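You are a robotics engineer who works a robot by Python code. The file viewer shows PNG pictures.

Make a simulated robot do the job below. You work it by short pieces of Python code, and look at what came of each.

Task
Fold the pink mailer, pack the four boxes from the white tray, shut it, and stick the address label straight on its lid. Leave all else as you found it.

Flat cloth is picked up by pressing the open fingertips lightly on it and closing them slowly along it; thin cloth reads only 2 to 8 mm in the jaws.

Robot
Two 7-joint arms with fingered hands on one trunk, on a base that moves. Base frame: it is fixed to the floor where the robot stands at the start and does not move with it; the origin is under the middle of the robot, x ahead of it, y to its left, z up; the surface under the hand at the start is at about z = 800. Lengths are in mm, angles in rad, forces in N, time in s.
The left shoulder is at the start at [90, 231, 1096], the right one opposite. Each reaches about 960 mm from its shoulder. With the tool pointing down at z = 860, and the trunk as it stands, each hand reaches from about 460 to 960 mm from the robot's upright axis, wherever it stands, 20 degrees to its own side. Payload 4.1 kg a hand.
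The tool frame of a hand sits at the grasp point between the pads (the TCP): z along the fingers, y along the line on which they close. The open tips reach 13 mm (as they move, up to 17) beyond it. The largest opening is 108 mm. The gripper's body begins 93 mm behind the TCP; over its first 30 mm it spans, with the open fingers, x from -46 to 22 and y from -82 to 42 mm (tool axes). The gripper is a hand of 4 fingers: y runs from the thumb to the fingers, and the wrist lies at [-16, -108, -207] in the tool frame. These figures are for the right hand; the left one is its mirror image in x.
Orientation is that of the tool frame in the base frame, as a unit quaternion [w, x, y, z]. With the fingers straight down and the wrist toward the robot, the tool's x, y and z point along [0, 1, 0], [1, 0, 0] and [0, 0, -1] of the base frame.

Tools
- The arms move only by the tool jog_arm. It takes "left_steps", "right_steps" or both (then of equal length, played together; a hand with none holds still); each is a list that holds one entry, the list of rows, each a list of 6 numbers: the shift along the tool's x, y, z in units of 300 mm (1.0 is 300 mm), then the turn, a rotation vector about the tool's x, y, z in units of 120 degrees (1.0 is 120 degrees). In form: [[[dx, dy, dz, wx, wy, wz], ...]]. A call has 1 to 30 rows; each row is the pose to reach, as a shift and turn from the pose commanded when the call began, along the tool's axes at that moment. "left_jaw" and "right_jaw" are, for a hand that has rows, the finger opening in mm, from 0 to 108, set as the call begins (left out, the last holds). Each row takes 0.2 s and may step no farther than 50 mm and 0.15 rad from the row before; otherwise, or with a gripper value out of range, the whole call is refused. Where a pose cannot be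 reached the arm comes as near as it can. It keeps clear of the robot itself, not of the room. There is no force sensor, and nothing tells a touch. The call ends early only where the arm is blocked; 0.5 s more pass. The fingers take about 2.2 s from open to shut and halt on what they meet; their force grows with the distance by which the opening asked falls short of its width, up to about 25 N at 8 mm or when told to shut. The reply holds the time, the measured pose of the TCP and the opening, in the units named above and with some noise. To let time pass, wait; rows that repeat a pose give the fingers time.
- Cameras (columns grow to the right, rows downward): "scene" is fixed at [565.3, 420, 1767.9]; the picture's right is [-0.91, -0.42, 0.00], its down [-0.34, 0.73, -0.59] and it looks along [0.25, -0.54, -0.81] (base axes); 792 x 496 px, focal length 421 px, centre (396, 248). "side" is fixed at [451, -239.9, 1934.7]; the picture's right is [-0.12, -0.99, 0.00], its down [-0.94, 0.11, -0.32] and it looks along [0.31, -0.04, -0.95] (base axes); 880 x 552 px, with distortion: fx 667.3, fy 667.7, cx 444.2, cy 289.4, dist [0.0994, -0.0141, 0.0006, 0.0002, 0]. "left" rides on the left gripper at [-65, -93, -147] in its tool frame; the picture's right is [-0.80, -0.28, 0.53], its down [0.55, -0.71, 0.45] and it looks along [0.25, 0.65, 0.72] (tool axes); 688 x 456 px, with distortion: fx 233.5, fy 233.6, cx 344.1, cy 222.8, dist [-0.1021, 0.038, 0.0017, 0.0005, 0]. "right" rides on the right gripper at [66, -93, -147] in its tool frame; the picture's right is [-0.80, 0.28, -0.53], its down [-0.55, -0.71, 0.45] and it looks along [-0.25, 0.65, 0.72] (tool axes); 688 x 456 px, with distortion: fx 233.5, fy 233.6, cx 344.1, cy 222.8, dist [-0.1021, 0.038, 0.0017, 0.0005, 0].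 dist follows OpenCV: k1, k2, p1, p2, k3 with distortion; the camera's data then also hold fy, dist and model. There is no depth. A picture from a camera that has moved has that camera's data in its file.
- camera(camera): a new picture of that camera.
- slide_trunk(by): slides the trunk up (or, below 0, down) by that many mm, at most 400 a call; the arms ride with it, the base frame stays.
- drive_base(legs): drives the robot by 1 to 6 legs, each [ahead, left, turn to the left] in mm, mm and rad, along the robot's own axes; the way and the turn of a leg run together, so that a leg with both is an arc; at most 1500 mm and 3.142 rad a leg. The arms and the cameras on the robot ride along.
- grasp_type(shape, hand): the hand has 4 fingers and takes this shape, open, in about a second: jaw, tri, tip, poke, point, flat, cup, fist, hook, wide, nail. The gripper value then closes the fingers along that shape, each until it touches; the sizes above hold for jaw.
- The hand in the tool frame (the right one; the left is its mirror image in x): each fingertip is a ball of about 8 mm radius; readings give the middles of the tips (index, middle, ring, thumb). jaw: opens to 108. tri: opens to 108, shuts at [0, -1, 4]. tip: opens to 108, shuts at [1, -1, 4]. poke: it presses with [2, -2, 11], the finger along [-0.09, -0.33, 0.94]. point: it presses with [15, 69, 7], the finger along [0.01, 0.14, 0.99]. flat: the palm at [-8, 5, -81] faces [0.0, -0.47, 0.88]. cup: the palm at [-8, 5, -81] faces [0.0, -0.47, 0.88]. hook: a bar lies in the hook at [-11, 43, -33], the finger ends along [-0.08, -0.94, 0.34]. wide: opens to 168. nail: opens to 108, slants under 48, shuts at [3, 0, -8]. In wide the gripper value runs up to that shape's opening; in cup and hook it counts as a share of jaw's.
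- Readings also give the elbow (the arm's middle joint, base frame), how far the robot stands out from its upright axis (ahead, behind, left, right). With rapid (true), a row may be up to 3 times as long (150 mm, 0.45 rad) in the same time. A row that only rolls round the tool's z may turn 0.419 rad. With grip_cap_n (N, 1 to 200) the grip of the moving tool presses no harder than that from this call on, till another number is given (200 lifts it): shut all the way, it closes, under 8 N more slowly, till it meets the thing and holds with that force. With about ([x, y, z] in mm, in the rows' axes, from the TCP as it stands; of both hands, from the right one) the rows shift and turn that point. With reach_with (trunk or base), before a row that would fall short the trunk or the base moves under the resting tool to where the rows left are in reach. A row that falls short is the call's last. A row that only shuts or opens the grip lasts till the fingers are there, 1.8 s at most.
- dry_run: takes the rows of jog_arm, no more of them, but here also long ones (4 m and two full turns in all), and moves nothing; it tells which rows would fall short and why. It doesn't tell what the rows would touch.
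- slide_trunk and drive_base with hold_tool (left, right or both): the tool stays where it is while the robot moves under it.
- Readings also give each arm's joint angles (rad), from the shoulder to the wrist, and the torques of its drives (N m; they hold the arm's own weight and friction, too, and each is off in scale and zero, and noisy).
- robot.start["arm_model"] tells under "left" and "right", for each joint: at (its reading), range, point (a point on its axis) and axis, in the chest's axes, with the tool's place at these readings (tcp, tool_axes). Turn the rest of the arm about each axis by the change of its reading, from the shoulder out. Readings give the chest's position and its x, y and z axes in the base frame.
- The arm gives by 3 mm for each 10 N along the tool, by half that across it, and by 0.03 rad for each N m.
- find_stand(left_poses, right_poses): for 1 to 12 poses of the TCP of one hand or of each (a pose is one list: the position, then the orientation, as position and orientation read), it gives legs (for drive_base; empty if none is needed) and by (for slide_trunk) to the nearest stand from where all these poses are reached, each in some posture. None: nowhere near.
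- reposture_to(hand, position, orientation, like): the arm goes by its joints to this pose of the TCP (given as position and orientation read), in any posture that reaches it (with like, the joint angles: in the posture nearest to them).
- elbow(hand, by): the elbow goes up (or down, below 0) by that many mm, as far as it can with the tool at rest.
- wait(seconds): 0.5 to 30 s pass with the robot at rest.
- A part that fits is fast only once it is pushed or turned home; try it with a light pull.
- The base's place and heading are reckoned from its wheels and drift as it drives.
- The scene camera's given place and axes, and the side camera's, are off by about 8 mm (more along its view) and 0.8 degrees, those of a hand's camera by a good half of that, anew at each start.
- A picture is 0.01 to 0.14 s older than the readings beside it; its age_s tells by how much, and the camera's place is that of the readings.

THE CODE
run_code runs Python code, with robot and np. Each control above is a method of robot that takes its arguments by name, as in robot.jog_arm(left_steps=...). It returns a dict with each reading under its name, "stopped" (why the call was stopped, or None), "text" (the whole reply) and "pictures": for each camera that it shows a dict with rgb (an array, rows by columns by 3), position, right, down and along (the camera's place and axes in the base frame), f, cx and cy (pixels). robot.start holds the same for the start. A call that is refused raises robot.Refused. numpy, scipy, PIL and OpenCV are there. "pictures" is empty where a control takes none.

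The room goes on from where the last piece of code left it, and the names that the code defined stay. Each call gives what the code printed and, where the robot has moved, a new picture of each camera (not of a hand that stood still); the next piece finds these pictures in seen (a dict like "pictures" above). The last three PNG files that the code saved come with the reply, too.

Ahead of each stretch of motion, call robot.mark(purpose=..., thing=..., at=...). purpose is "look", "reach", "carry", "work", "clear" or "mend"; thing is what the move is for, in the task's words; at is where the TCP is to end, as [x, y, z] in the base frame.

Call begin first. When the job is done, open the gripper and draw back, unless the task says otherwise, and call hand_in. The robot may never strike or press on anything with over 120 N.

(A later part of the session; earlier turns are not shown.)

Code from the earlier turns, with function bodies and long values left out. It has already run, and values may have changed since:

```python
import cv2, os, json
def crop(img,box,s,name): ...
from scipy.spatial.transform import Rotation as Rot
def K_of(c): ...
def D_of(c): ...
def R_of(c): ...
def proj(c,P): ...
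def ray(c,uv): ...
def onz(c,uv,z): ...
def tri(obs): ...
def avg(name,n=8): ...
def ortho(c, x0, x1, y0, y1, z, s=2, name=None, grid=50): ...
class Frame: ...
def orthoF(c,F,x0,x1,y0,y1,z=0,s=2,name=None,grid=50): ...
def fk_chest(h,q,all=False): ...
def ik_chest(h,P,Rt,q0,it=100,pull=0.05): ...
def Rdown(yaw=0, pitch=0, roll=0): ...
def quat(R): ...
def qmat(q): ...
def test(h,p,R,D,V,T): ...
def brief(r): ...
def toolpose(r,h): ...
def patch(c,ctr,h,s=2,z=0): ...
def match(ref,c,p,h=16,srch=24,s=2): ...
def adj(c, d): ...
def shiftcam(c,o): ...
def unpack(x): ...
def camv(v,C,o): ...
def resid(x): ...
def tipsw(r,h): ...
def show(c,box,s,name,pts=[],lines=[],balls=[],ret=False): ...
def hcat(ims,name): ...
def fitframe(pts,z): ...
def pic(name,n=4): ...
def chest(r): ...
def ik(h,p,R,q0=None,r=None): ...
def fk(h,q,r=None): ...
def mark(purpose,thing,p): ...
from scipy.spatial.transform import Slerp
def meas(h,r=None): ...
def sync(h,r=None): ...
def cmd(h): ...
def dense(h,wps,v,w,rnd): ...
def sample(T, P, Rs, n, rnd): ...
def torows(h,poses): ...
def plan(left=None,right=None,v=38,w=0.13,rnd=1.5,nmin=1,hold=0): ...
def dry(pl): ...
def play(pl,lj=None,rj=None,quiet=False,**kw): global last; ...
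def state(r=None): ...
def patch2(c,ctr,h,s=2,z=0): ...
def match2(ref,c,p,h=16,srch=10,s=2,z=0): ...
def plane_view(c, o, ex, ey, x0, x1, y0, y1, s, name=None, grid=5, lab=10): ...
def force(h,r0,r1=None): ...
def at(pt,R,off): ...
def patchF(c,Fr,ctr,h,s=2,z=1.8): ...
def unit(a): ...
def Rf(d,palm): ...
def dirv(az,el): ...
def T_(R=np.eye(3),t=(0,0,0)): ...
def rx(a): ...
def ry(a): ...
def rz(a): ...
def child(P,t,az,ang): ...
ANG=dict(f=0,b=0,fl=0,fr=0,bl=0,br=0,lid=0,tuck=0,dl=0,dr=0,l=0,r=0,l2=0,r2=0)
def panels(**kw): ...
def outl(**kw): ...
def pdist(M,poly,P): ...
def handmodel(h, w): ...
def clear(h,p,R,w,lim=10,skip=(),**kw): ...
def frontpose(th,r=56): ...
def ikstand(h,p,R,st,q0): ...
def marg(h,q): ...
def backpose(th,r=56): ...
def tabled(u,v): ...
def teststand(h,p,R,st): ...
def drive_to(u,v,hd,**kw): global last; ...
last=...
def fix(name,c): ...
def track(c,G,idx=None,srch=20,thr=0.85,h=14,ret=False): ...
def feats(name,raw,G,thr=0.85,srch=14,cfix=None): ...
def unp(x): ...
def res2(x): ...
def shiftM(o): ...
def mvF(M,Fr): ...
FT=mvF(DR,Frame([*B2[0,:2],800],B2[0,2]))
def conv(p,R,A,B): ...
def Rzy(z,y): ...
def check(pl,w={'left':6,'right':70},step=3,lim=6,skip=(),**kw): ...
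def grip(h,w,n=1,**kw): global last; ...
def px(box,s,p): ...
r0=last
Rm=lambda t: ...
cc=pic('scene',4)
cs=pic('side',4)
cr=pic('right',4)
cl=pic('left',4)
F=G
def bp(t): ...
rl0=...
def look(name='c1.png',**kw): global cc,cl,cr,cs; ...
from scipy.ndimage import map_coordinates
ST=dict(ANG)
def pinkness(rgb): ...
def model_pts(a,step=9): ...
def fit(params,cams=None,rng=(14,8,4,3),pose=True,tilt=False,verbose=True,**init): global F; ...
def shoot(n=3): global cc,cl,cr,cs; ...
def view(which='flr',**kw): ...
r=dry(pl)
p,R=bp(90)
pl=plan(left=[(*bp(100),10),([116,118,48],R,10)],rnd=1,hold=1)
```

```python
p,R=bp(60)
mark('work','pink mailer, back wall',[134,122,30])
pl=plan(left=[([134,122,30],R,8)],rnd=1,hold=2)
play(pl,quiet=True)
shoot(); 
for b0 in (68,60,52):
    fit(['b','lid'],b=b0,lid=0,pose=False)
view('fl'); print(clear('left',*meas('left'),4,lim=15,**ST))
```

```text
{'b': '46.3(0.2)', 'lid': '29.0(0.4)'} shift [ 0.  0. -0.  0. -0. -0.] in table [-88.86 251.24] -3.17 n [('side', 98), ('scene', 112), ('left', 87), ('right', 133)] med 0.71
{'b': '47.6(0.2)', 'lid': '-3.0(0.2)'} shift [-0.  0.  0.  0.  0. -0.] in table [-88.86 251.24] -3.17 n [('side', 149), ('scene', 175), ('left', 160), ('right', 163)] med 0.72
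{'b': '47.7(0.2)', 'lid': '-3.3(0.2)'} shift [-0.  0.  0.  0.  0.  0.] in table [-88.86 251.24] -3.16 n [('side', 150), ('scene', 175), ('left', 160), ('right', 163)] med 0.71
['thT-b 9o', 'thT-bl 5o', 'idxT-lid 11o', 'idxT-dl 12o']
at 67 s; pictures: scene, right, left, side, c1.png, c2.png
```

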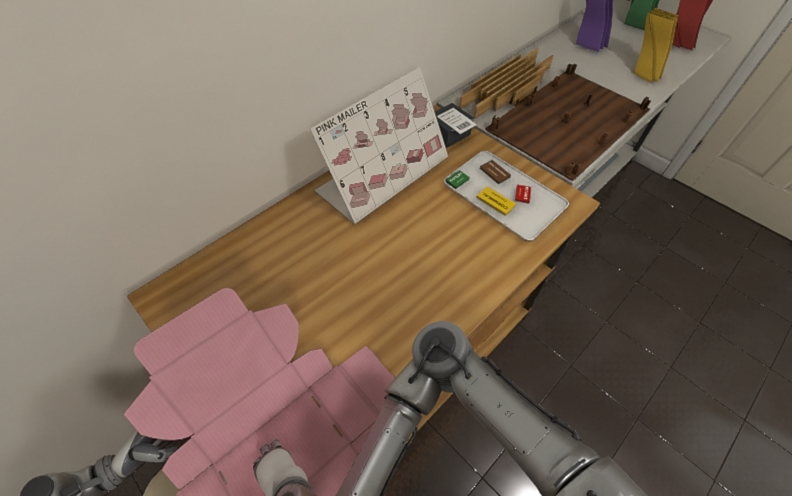

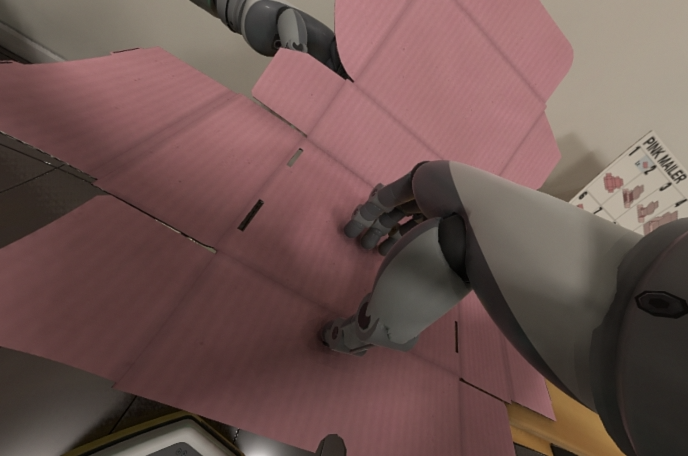

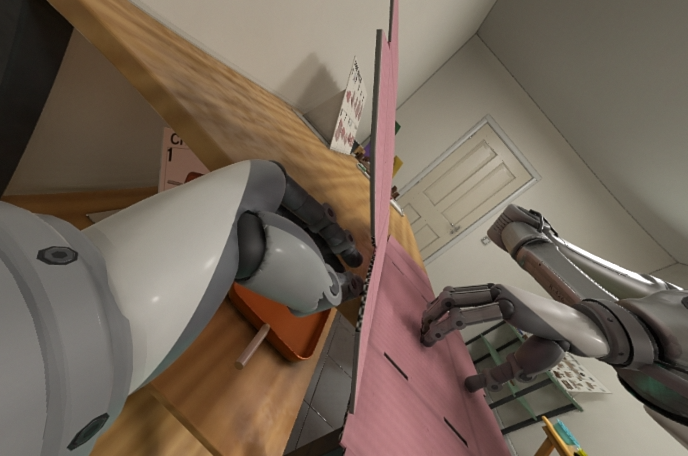

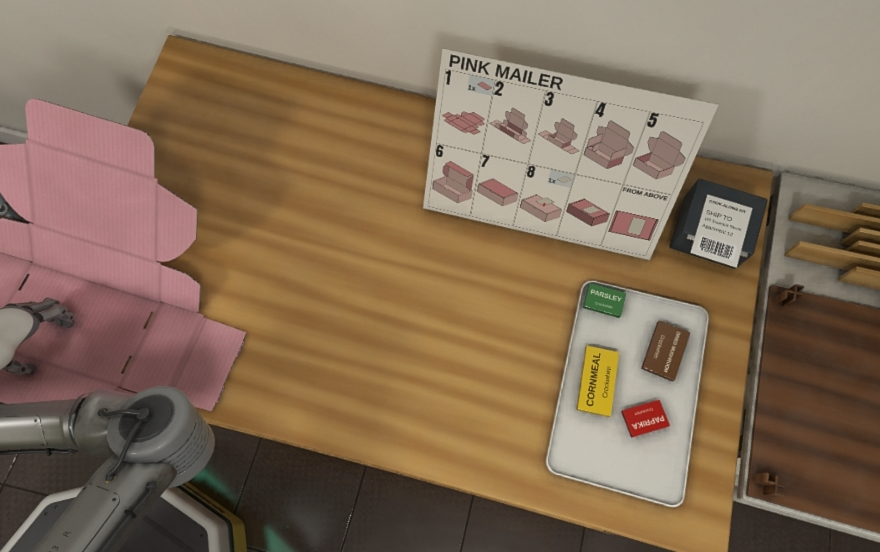

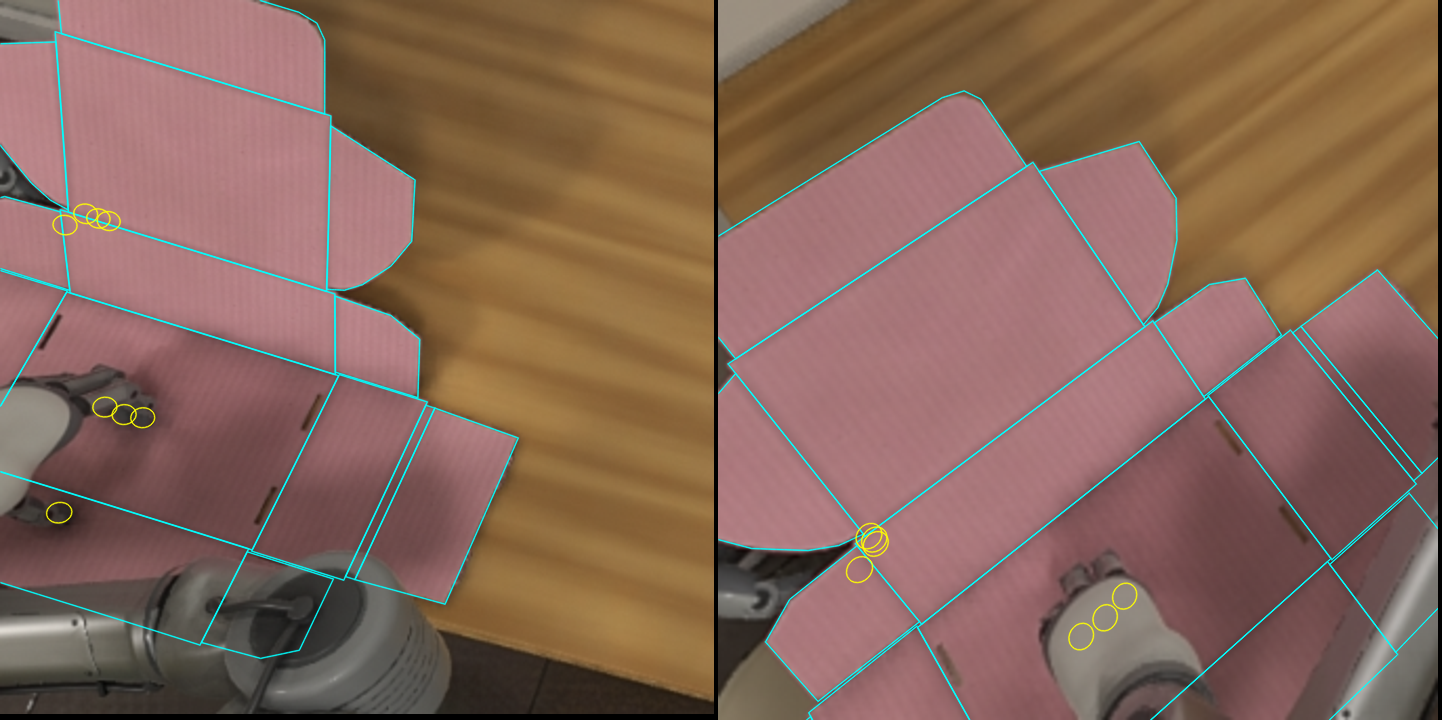

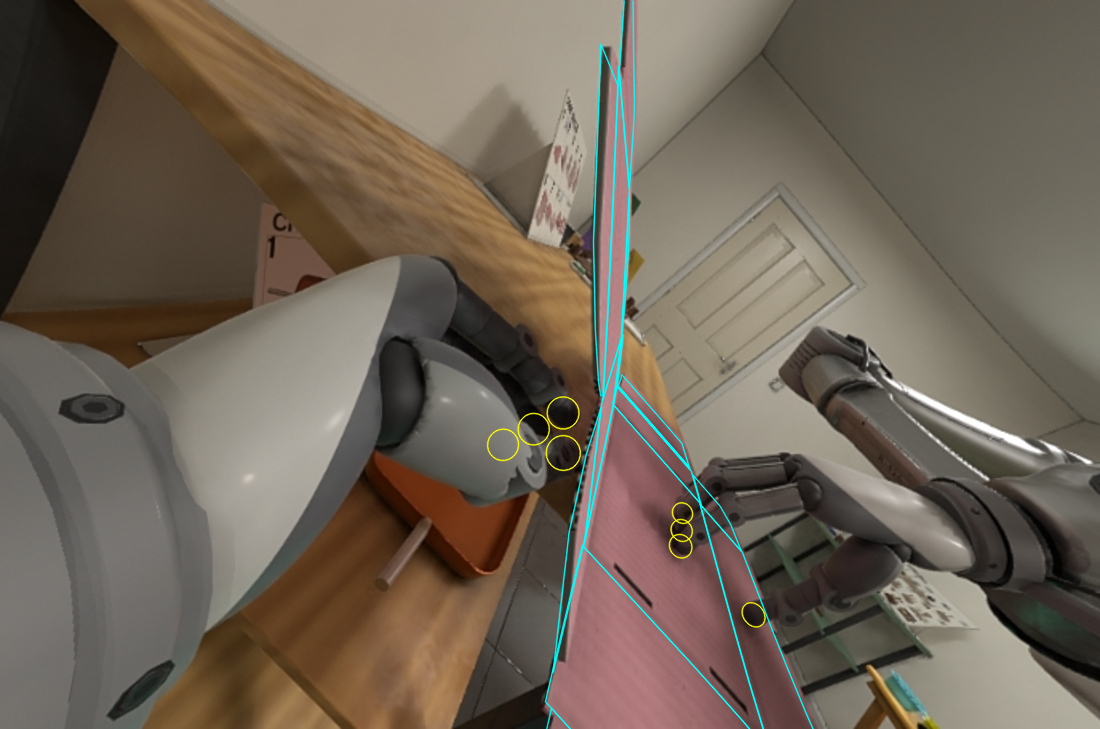

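```python
H2=np.array([5,-243,0.]); RH2=Rdown(14,0.5)
pr,Rr=cmd('right')
pl=plan(right=[(pr+[0,0,32],Rdown(0),12),([-35,-40,55],Rdown(4)),(H2+[-5,20,50],RH2),(H2+[0,0,22],RH2,20),(H2+[0,0,7],RH2,6)],rnd=1.5)
r=dry(pl); check(pl,step=3,**ST)
def bp2(t):
    if t<=110: return bp(t)
    k=(t-110)/55; R=Slerp([0,1],Rot.from_matrix([bp(110)[1],Rdown(-95,15)]))(k).as_matrix()
    a=np.radians(t); n=np.array([np.sin(a),0,-np.cos(a)]); r_=56+6*k; c=np.array([76+r_*np.cos(a),95-32*k,1+r_*np.sin(a)])
    P,rr,nm=handmodel('left',4); I=[nm.index(k_) for k_ in('idxT','midT','ringT','thT')]; Q=P[I]@R.T; rr=rr[I]+[0,0,0,3]
    p=c-Q[0]; p=p+n*(1-((Q-Q[0])@n-rr).min())
    return p,R
q=np.array(last['left_joint angles'])
for t in(60,90,110,111,125,140,155,165):
    p,R=bp2(t); q,e,er=ik('left',p,R,q); a=dict(ST,b=t,lid=0)
    print(t,p,q,round(e),clear('left',p,R,4,lim=6,**a),clear('right',H2+[0,0,14],RH2,70,lim=25,skip=['ri','r','rs'],**a))
```

```text
rows 16 every row is in reach
right fingertips at the last pose, as now bent (base frame): [[793.0, 148.0, 802.0], [789.0, 130.0, 803.0], [787.0, 113.0, 807.0], [704.0, 149.0, 803.0]]
r 0 [-47.  29.   8.] [ 1.39  0.2  -1.68  2.05  0.62 -1.57  2.02] 0 ['midT-base -7i', 'thT-f -4i', 'midT-table -5']
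r 3 [-44.  13.  40.] [ 1.45  0.27 -1.67  2.13  0.65 -1.56  2.01] 0 []
r 6 [-25. -90.  54.] [ 1.29  0.57 -1.57  2.26  0.55 -1.46  1.7 ] 0 []
r 9 [  -5. -196.   51.] [ 1.09  0.83 -1.39  2.27  0.55 -1.26  1.32] 0 []
r 12 [   5. -242.   20.] [ 0.94  0.89 -1.29  2.21  0.53 -1.16  1.14] 0 []
r 15 [   5. -243.    7.] [ 0.89  0.87 -1.27  2.18  0.5  -1.16  1.11] 0 ['thT-ri -7i', 'thT-table -5']
60 [114.19 112.82  33.57] [ 0.4   0.63  0.07  1.22  2.08 -1.58  0.03] 0 ['thT-b -1o', 'thT-bl -1o'] ['thT-table 2']
90 [ 93.44 105.03  49.23] [ 0.39  0.73 -0.03  1.41  2.07 -1.52  0.03] 0 ['thT-b -1o', 'thT-bl 1o'] ['thT-table 2']
110 [ 75.03 105.6   52.91] [ 0.38  0.81 -0.11  1.53  2.06 -1.48  0.  ] 0 ['thT-b -1o', 'thT-bl 0o'] ['idx1-br 22i', 'thT-table 2']
111 [ 77.79 106.63  54.74] [ 0.39  0.81 -0.11  1.52  2.06 -1.48 -0.02] 0 ['thT-b 3o', 'thT-bl 4o'] ['idx1-br 22i', 'thT-table 2']
125 [63.46 98.43 54.04] [ 0.39  0.88 -0.17  1.67  2.02 -1.41 -0.22] 0 ['thT-b 3o'] ['idx1-br 22o', 'thT-table 2']
140 [48.87 89.18 48.89] [ 0.37  0.94 -0.23  1.84  1.94 -1.31 -0.42] 0 ['thT-b 3o'] ['idx2-br 23o', 'thT-table 2']
155 [36.36 79.5  39.77] [ 0.35  1.01 -0.31  2.01  1.82 -1.17 -0.6 ] 0 ['thT-b 3o'] ['idx3-br 24i', 'thT-table 2']
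165 [29.66 72.87 31.93] [ 0.33  1.06 -0.37  2.12  1.71 -1.07 -0.71] 0 ['thT-b 3o'] ['idxT-br 25o', 'thT-table 2']
at 67 s; pictures: scene, side
```

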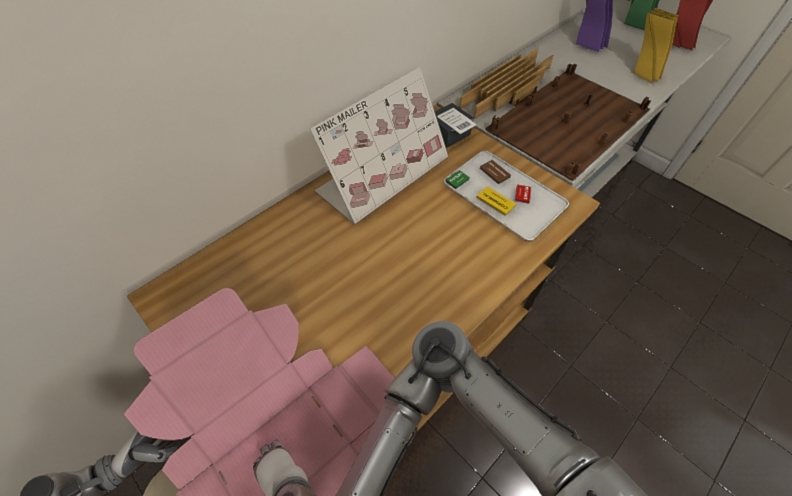

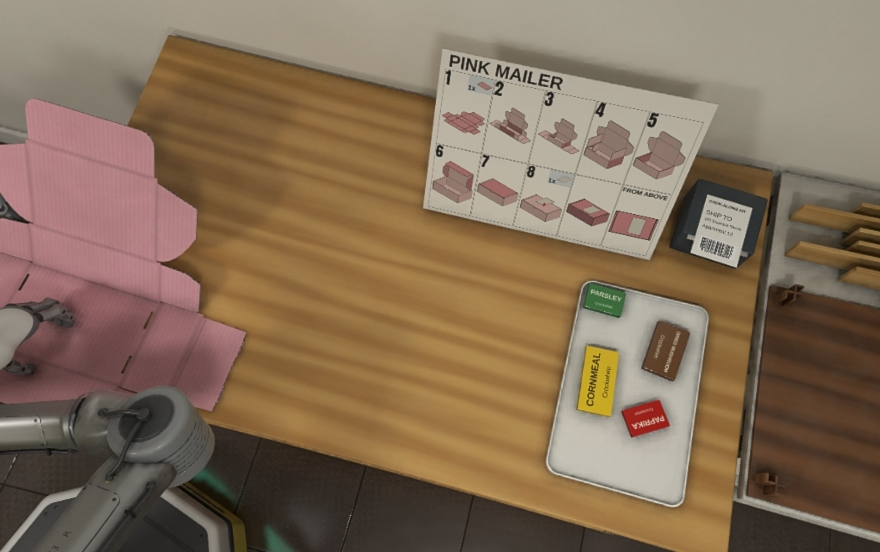

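```python
def bp3(t):
    p,R=bp2(t); return p+[0,-14*np.clip((t-110)/55,0,1),0],R
mark('reach','pink mailer, right wing',H2+[0,0,12])
play(pl,quiet=True); print(force('right',r0)); shoot(); fit(['b','lid'],b=47)
mark('work','pink mailer, back wall',bp3(165)[0])
pl=plan(left=[(*bp3(t),9) for t in (60,70,80,90,100,110,120,130,140,150,158,165)],rnd=1.5,hold=3)
r=dry(pl)
if 'short' not in r['text']:
    play(pl); print(force('left',rl0)); shoot(); fit(['b','lid'],b=165,lid=0); view('fl')
```

```text
[  0.73   1.45 -19.11]
{'b': '46.2(0.2)', 'lid': '-1.9(0.3)'} shift [ 4.53  0.17  0.19 -0.    0.    0.01] in table [-84.32 251.17] -2.98 n [('side', 159), ('scene', 184), ('left', 176), ('right', 91)] med 0.71
rows 22 every row is in reach
left fingertips at the last pose, as now bent (base frame): [[885.0, 406.0, 830.0], [901.0, 397.0, 831.0], [918.0, 390.0, 835.0], [902.0, 421.0, 827.0]]
left at [32.06 58.26 40.6 ] off [ 2.41 -0.61  8.67] rot [-0.6  -0.18  0.42] w 3.2 
   q [ 0.27  0.74 -0.1   2.12  1.54 -1.42 -0.66] tq [ 4.19  8.2  -1.33  4.47  0.9  -2.04  0.2 ] 
   tips [[-8.3, 5.2, 3.1], [10.0, 10.1, 3.7], [27.8, 9.7, 0.1], [-0.7, -10.6, 4.5]]
right at [  -2.21 -244.01   16.  ] off [-1.89 -0.84  9.  ] rot [-0.33  0.07  0.65] w 70.5 
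   q [ 1.18  0.95 -1.6   2.21  0.48 -1.    1.36] tq [11.02  3.54  2.32  1.47  0.69  0.33  0.2 ] 
   tips [[7.9, 42.4, 3.9], [-9.7, 43.1, 3.8], [-27.3, 44.5, -0.5], [-4.9, -43.2, 2.9]]
[ -0.34  -4.54 -21.6 ]
{'b': '138.4(0.2)', 'lid': '24.2(0.9)'} shift [-18.27  -3.58   3.89   0.    -0.    -0.  ] in table [-102.76  248.54] 0.91 n [('side', 70), ('scene', 69), ('left', 50), ('right', 53)] med 0.73
at 76 s; pictures: scene, right, left, side, c1.png, c2.png
```

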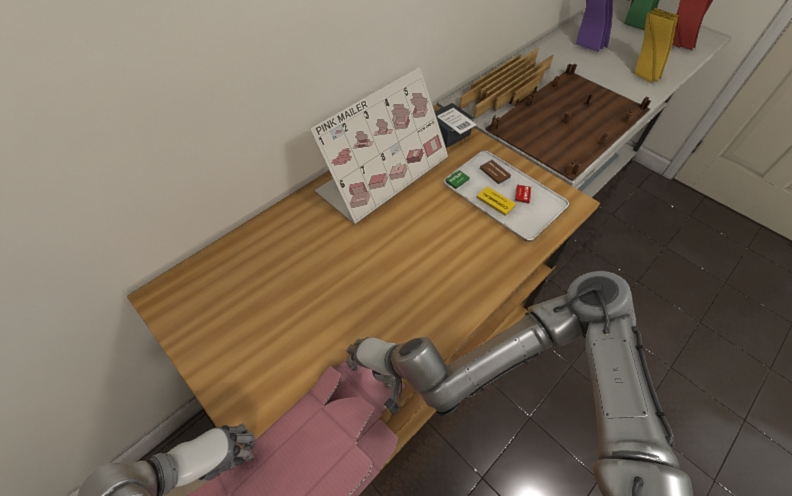

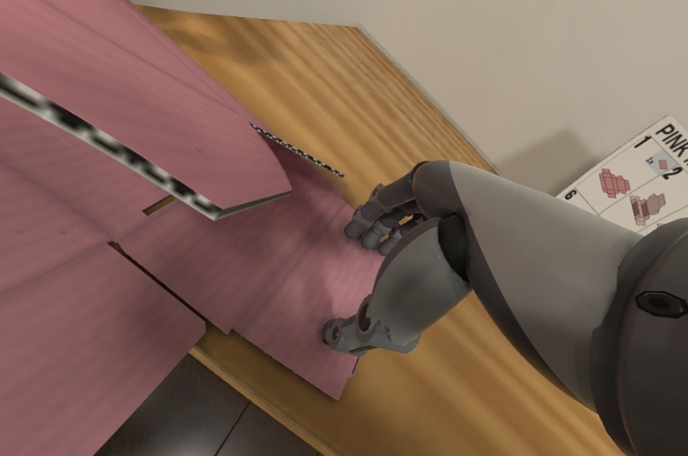

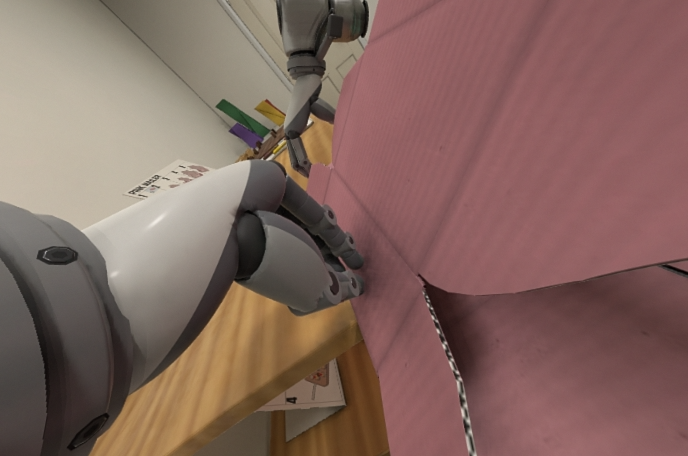

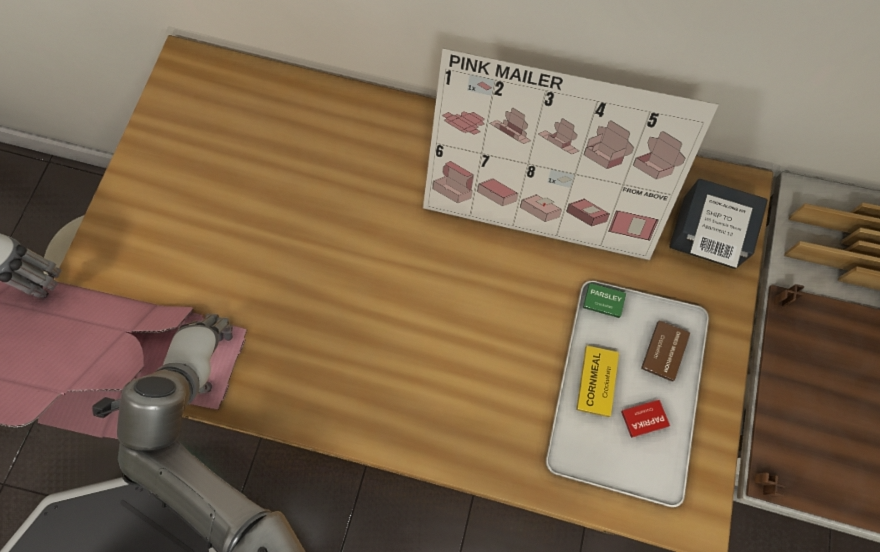

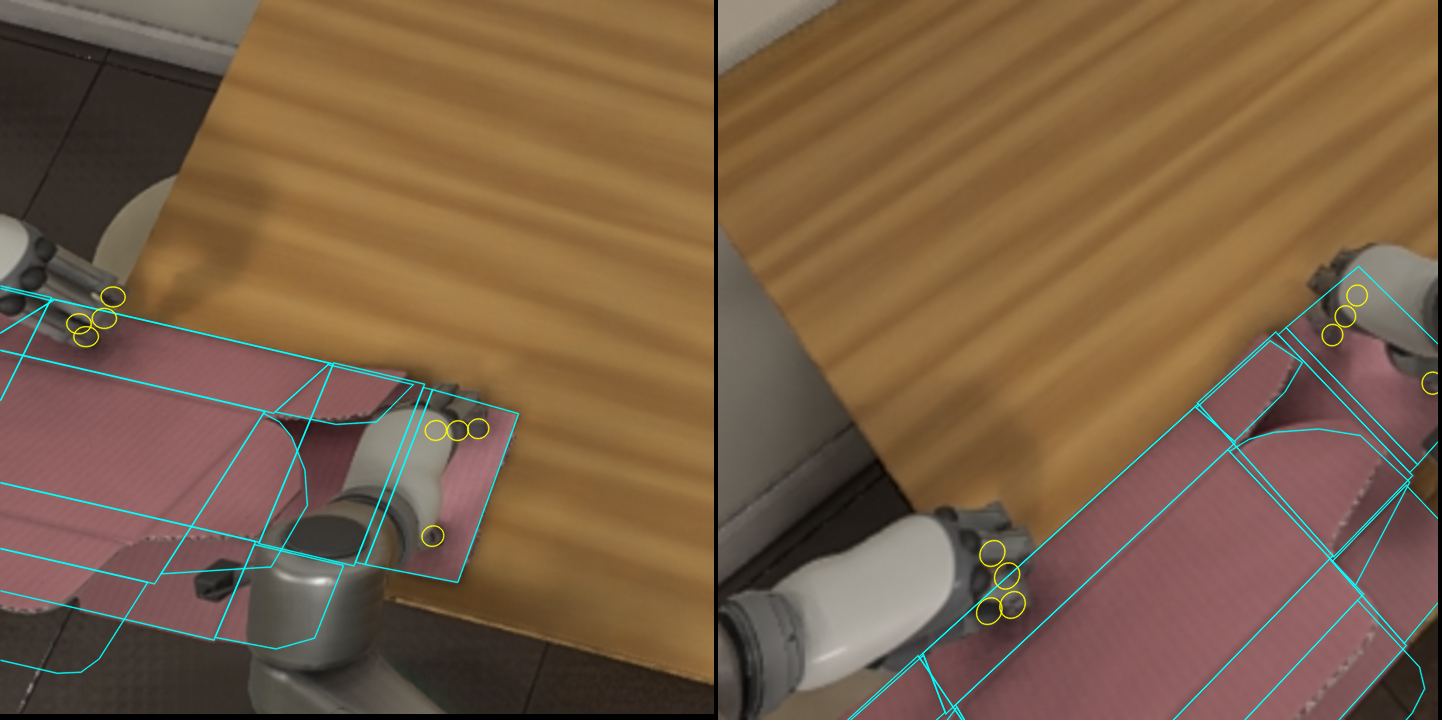

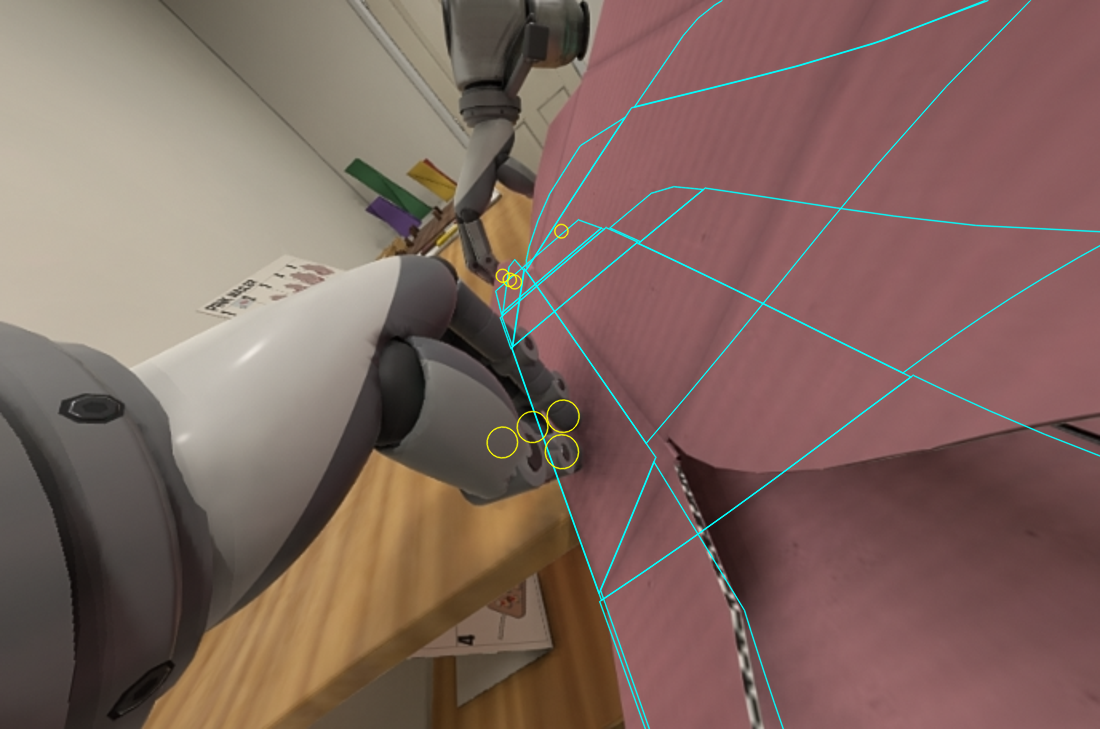

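```python
fit(['b','lid','br','bl','tuck'],b=135,lid=0,br=0,bl=0,tuck=0); fit(['b','lid','br','bl','tuck','r','r2'],tilt=True); view()
print('table edge in blank frame',F.l(FT.w([[-191,319.5,0],[-191,0,0],[50,319.5,0]])))
```

```text
{'b': '140.7(0.2)', 'lid': '2.7(0.4)', 'br': '-8.6(0.4)', 'bl': '-14.2(0.7)', 'tuck': '-18.4(2.2)'} shift [-1.44  0.83  0.32 -0.    0.    0.  ] in table [-104.21  249.35] 1.23 n [('side', 89), ('scene', 92), ('left', 69), ('right', 69)] med 0.67
{'b': '140.7(0.5)', 'lid': '2.8(0.4)', 'br': '-9.9(0.4)', 'bl': '-14.0(0.8)', 'tuck': '-4.3(0.6)', 'r': '4.7(0.6)', 'r2': '-14.9(1.2)'} shift [-0.15  0.96 -0.05 -1.9   0.79  0.28] in table [-104.39  250.31] 1.18 n [('side', 92), ('scene', 99), ('left', 65), ('right', 71)] med 0.65
table edge in blank frame [[ -85.17   70.96    0.  ]
 [ -91.75 -248.47    0.  ]
 [ 155.78   66.      0.  ]]
at 76 s; pictures: c1.png, c2.png, c3.png
```

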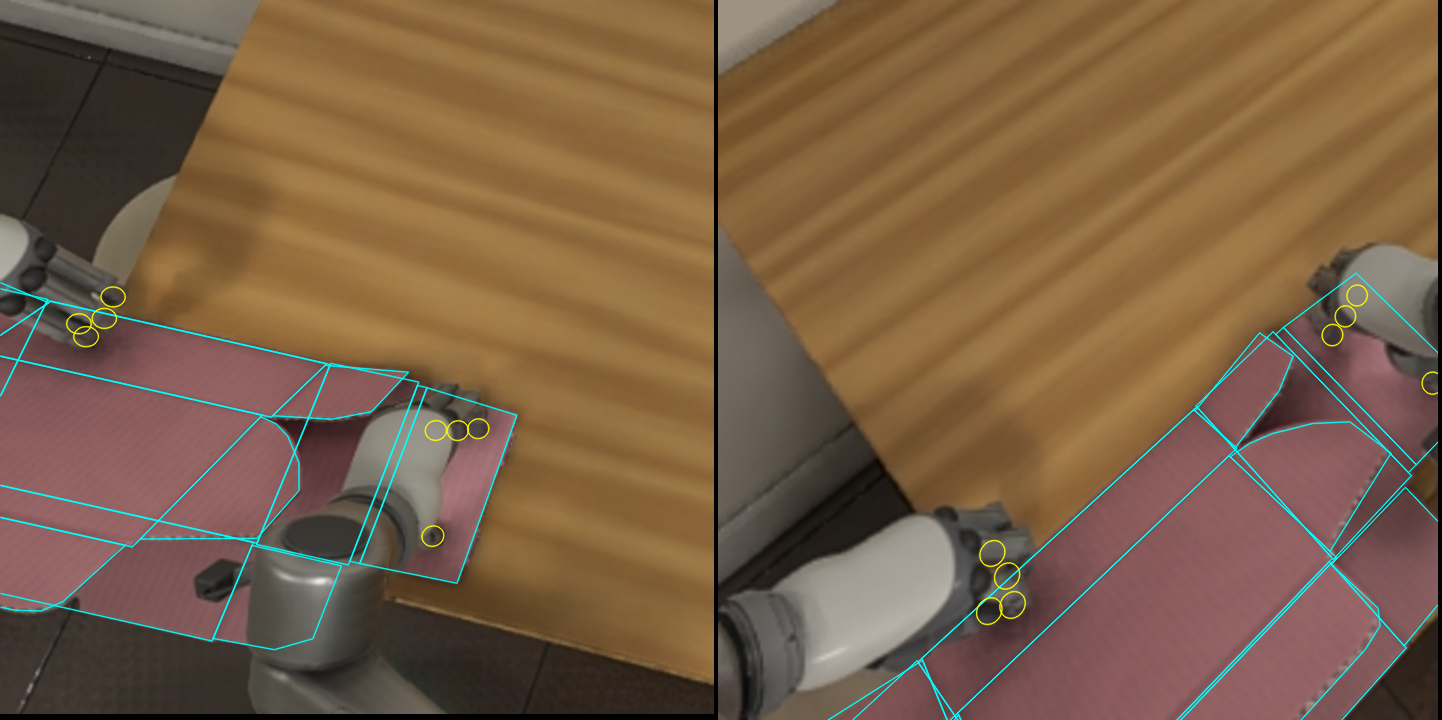

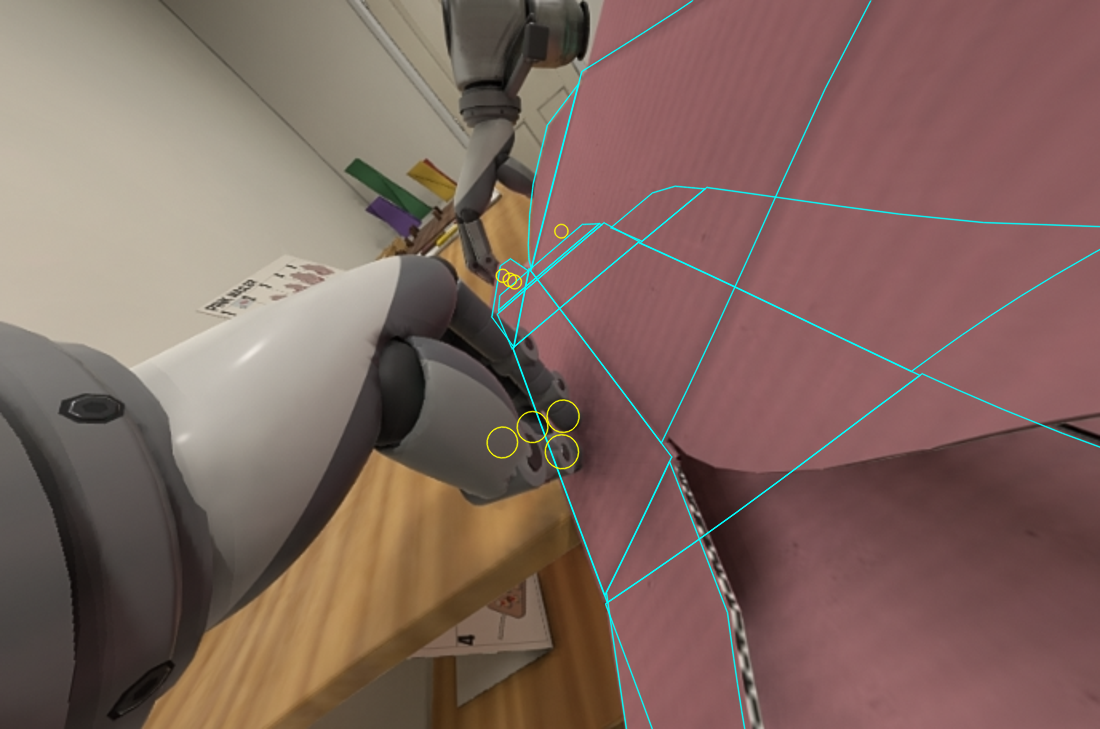

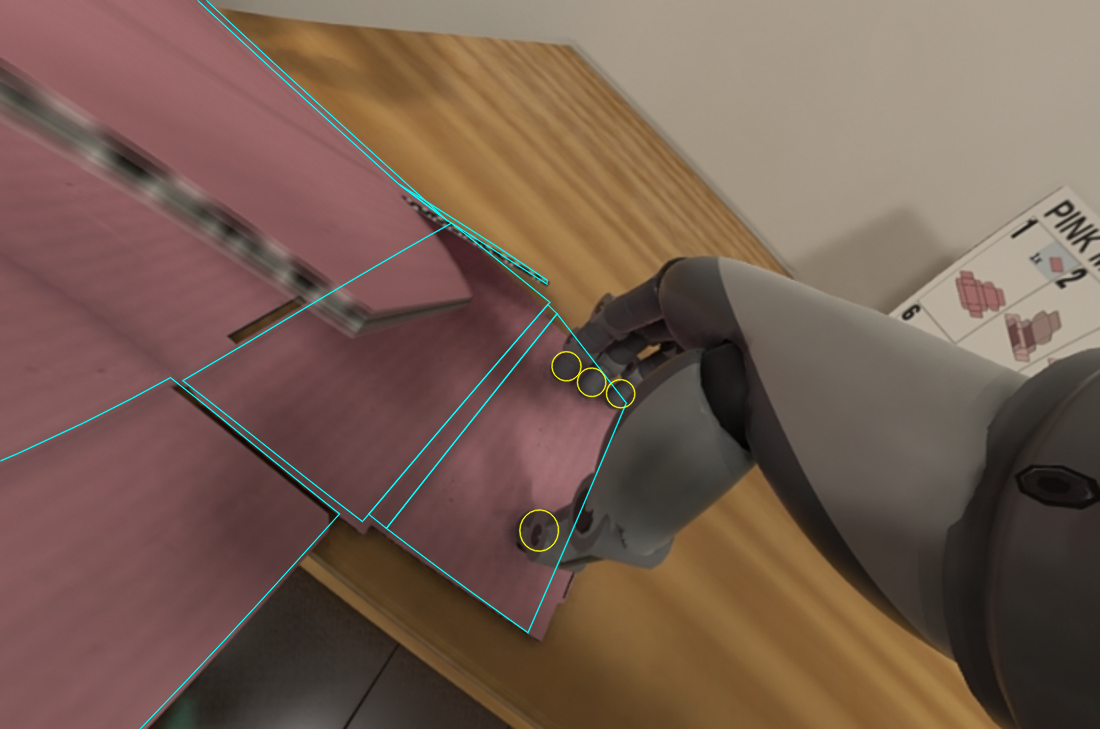

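```python
ST.update(r=0,r2=0,tuck=0)
mark('work','pink mailer, back wall',[112,112,48])
pl=plan(left=[(*bp3(t),10) for t in (135,120,110,100)]+[([112,112,48],bp(90)[1],10)],rnd=1.5,hold=2)
r=dry(pl)
if 'short' not in r['text']:
    play(pl,quiet=True); shoot()
    for b0 in (110,90,75):
        F_=F; fit(['b','lid'],b=b0,lid=0,br=0,bl=0,pose=False)
    print(clear('left',*meas('left'),4,lim=25,**ST)); view('l')
```

```text
rows 18 every row is in reach
left fingertips at the last pose, as now bent (base frame): [[968.0, 435.0, 856.0], [974.0, 434.0, 838.0], [982.0, 437.0, 822.0], [963.0, 453.0, 848.0]]
{'b': '109.8(0.3)', 'lid': '-0.1(0.4)'} shift [-0. -0. -0.  0.  0.  0.] in table [-104.39  250.31] 1.18 n [('side', 42), ('scene', 93), ('left', 49), ('right', 51)] med 0.97
{'b': '72.4(0.2)', 'lid': '31.0(0.7)'} shift [-0. -0.  0. -0.  0.  0.] in table [-104.39  250.31] 1.18 n [('side', 64), ('scene', 74), ('left', 83), ('right', 73)] med 1.04
{'b': '71.6(0.2)', 'lid': '-1.0(0.3)'} shift [-0.    0.    0.01 -0.    0.    0.  ] in table [-104.39  250.31] 1.19 n [('side', 95), ('scene', 136), ('left', 117), ('right', 72)] med 1.27
['thT-b 1o', 'thT-bl 1o', 'idxT-lid 13o', 'idxT-dl 16o']
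at 80 s; pictures: scene, left, side, c2.png
```

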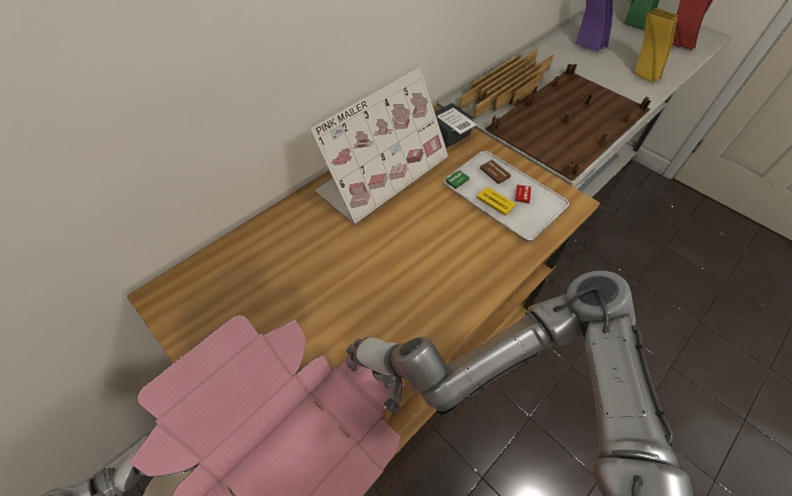

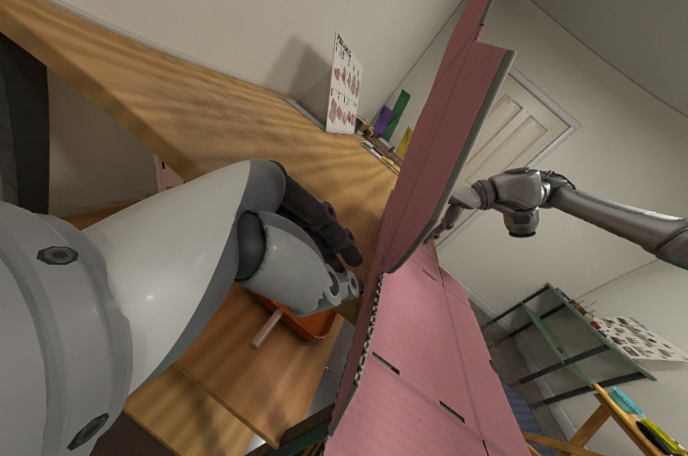

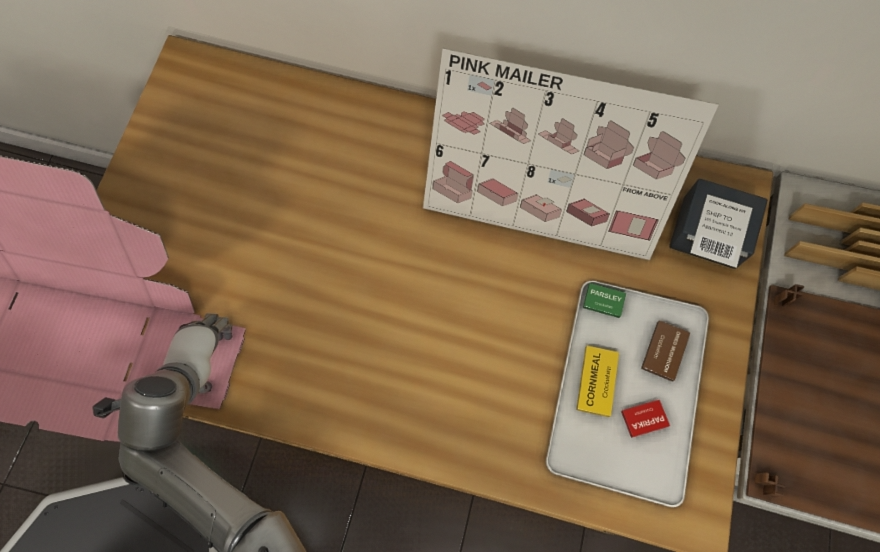

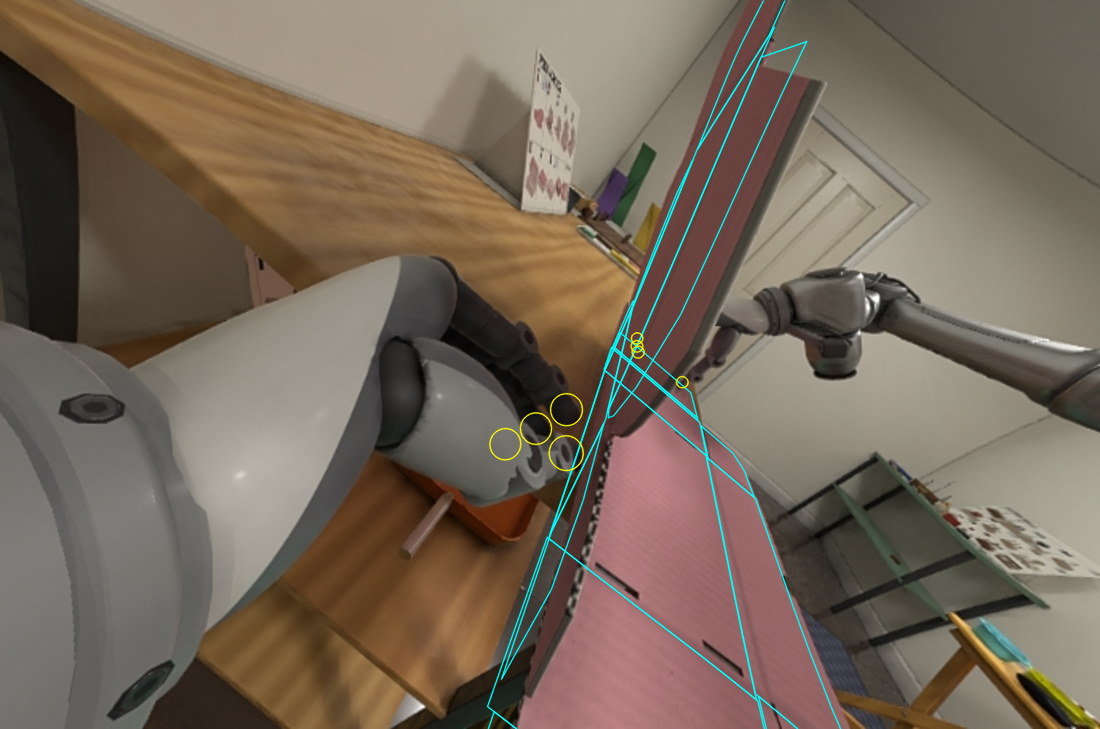

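```python
shoot(5); fit(['b','lid','bl','br'],tilt=True); fit(['b','lid','bl','br','tuck','f','r','l'],tilt=True,rng=(6,4,3))
print(clear('left',*meas('left'),4,lim=25,**ST)); view()
```

```text
{'b': '68.1(0.2)', 'lid': '1.2(0.2)', 'bl': '-1.8(0.3)', 'br': '0.3(0.3)'} shift [-8.79 -1.21  1.9  -0.98  0.43 -0.03] in table [-113.16  248.92] 3.09 n [('side', 106), ('scene', 151), ('left', 168), ('right', 81)] med 0.7
{'b': '67.5(0.3)', 'lid': '0.6(0.3)', 'bl': '-2.0(0.3)', 'br': '0.2(0.3)', 'tuck': '1.4(0.4)', 'f': '2.2(0.5)', 'r': '0.1(0.2)', 'l': '-0.2(1.4)'} shift [ 0.01 -0.14 -0.03 -1.77 -0.32 -0.12] in table [-113.14  248.78] 3.06 n [('side', 106), ('scene', 150), ('left', 170), ('right', 80)] med 0.67
['thT-b 9o', 'thT-bl 9o', 'idxT-lid 17o', 'thT-dl 19o']
at 80 s; pictures: c1.png, c2.png, c3.png
```

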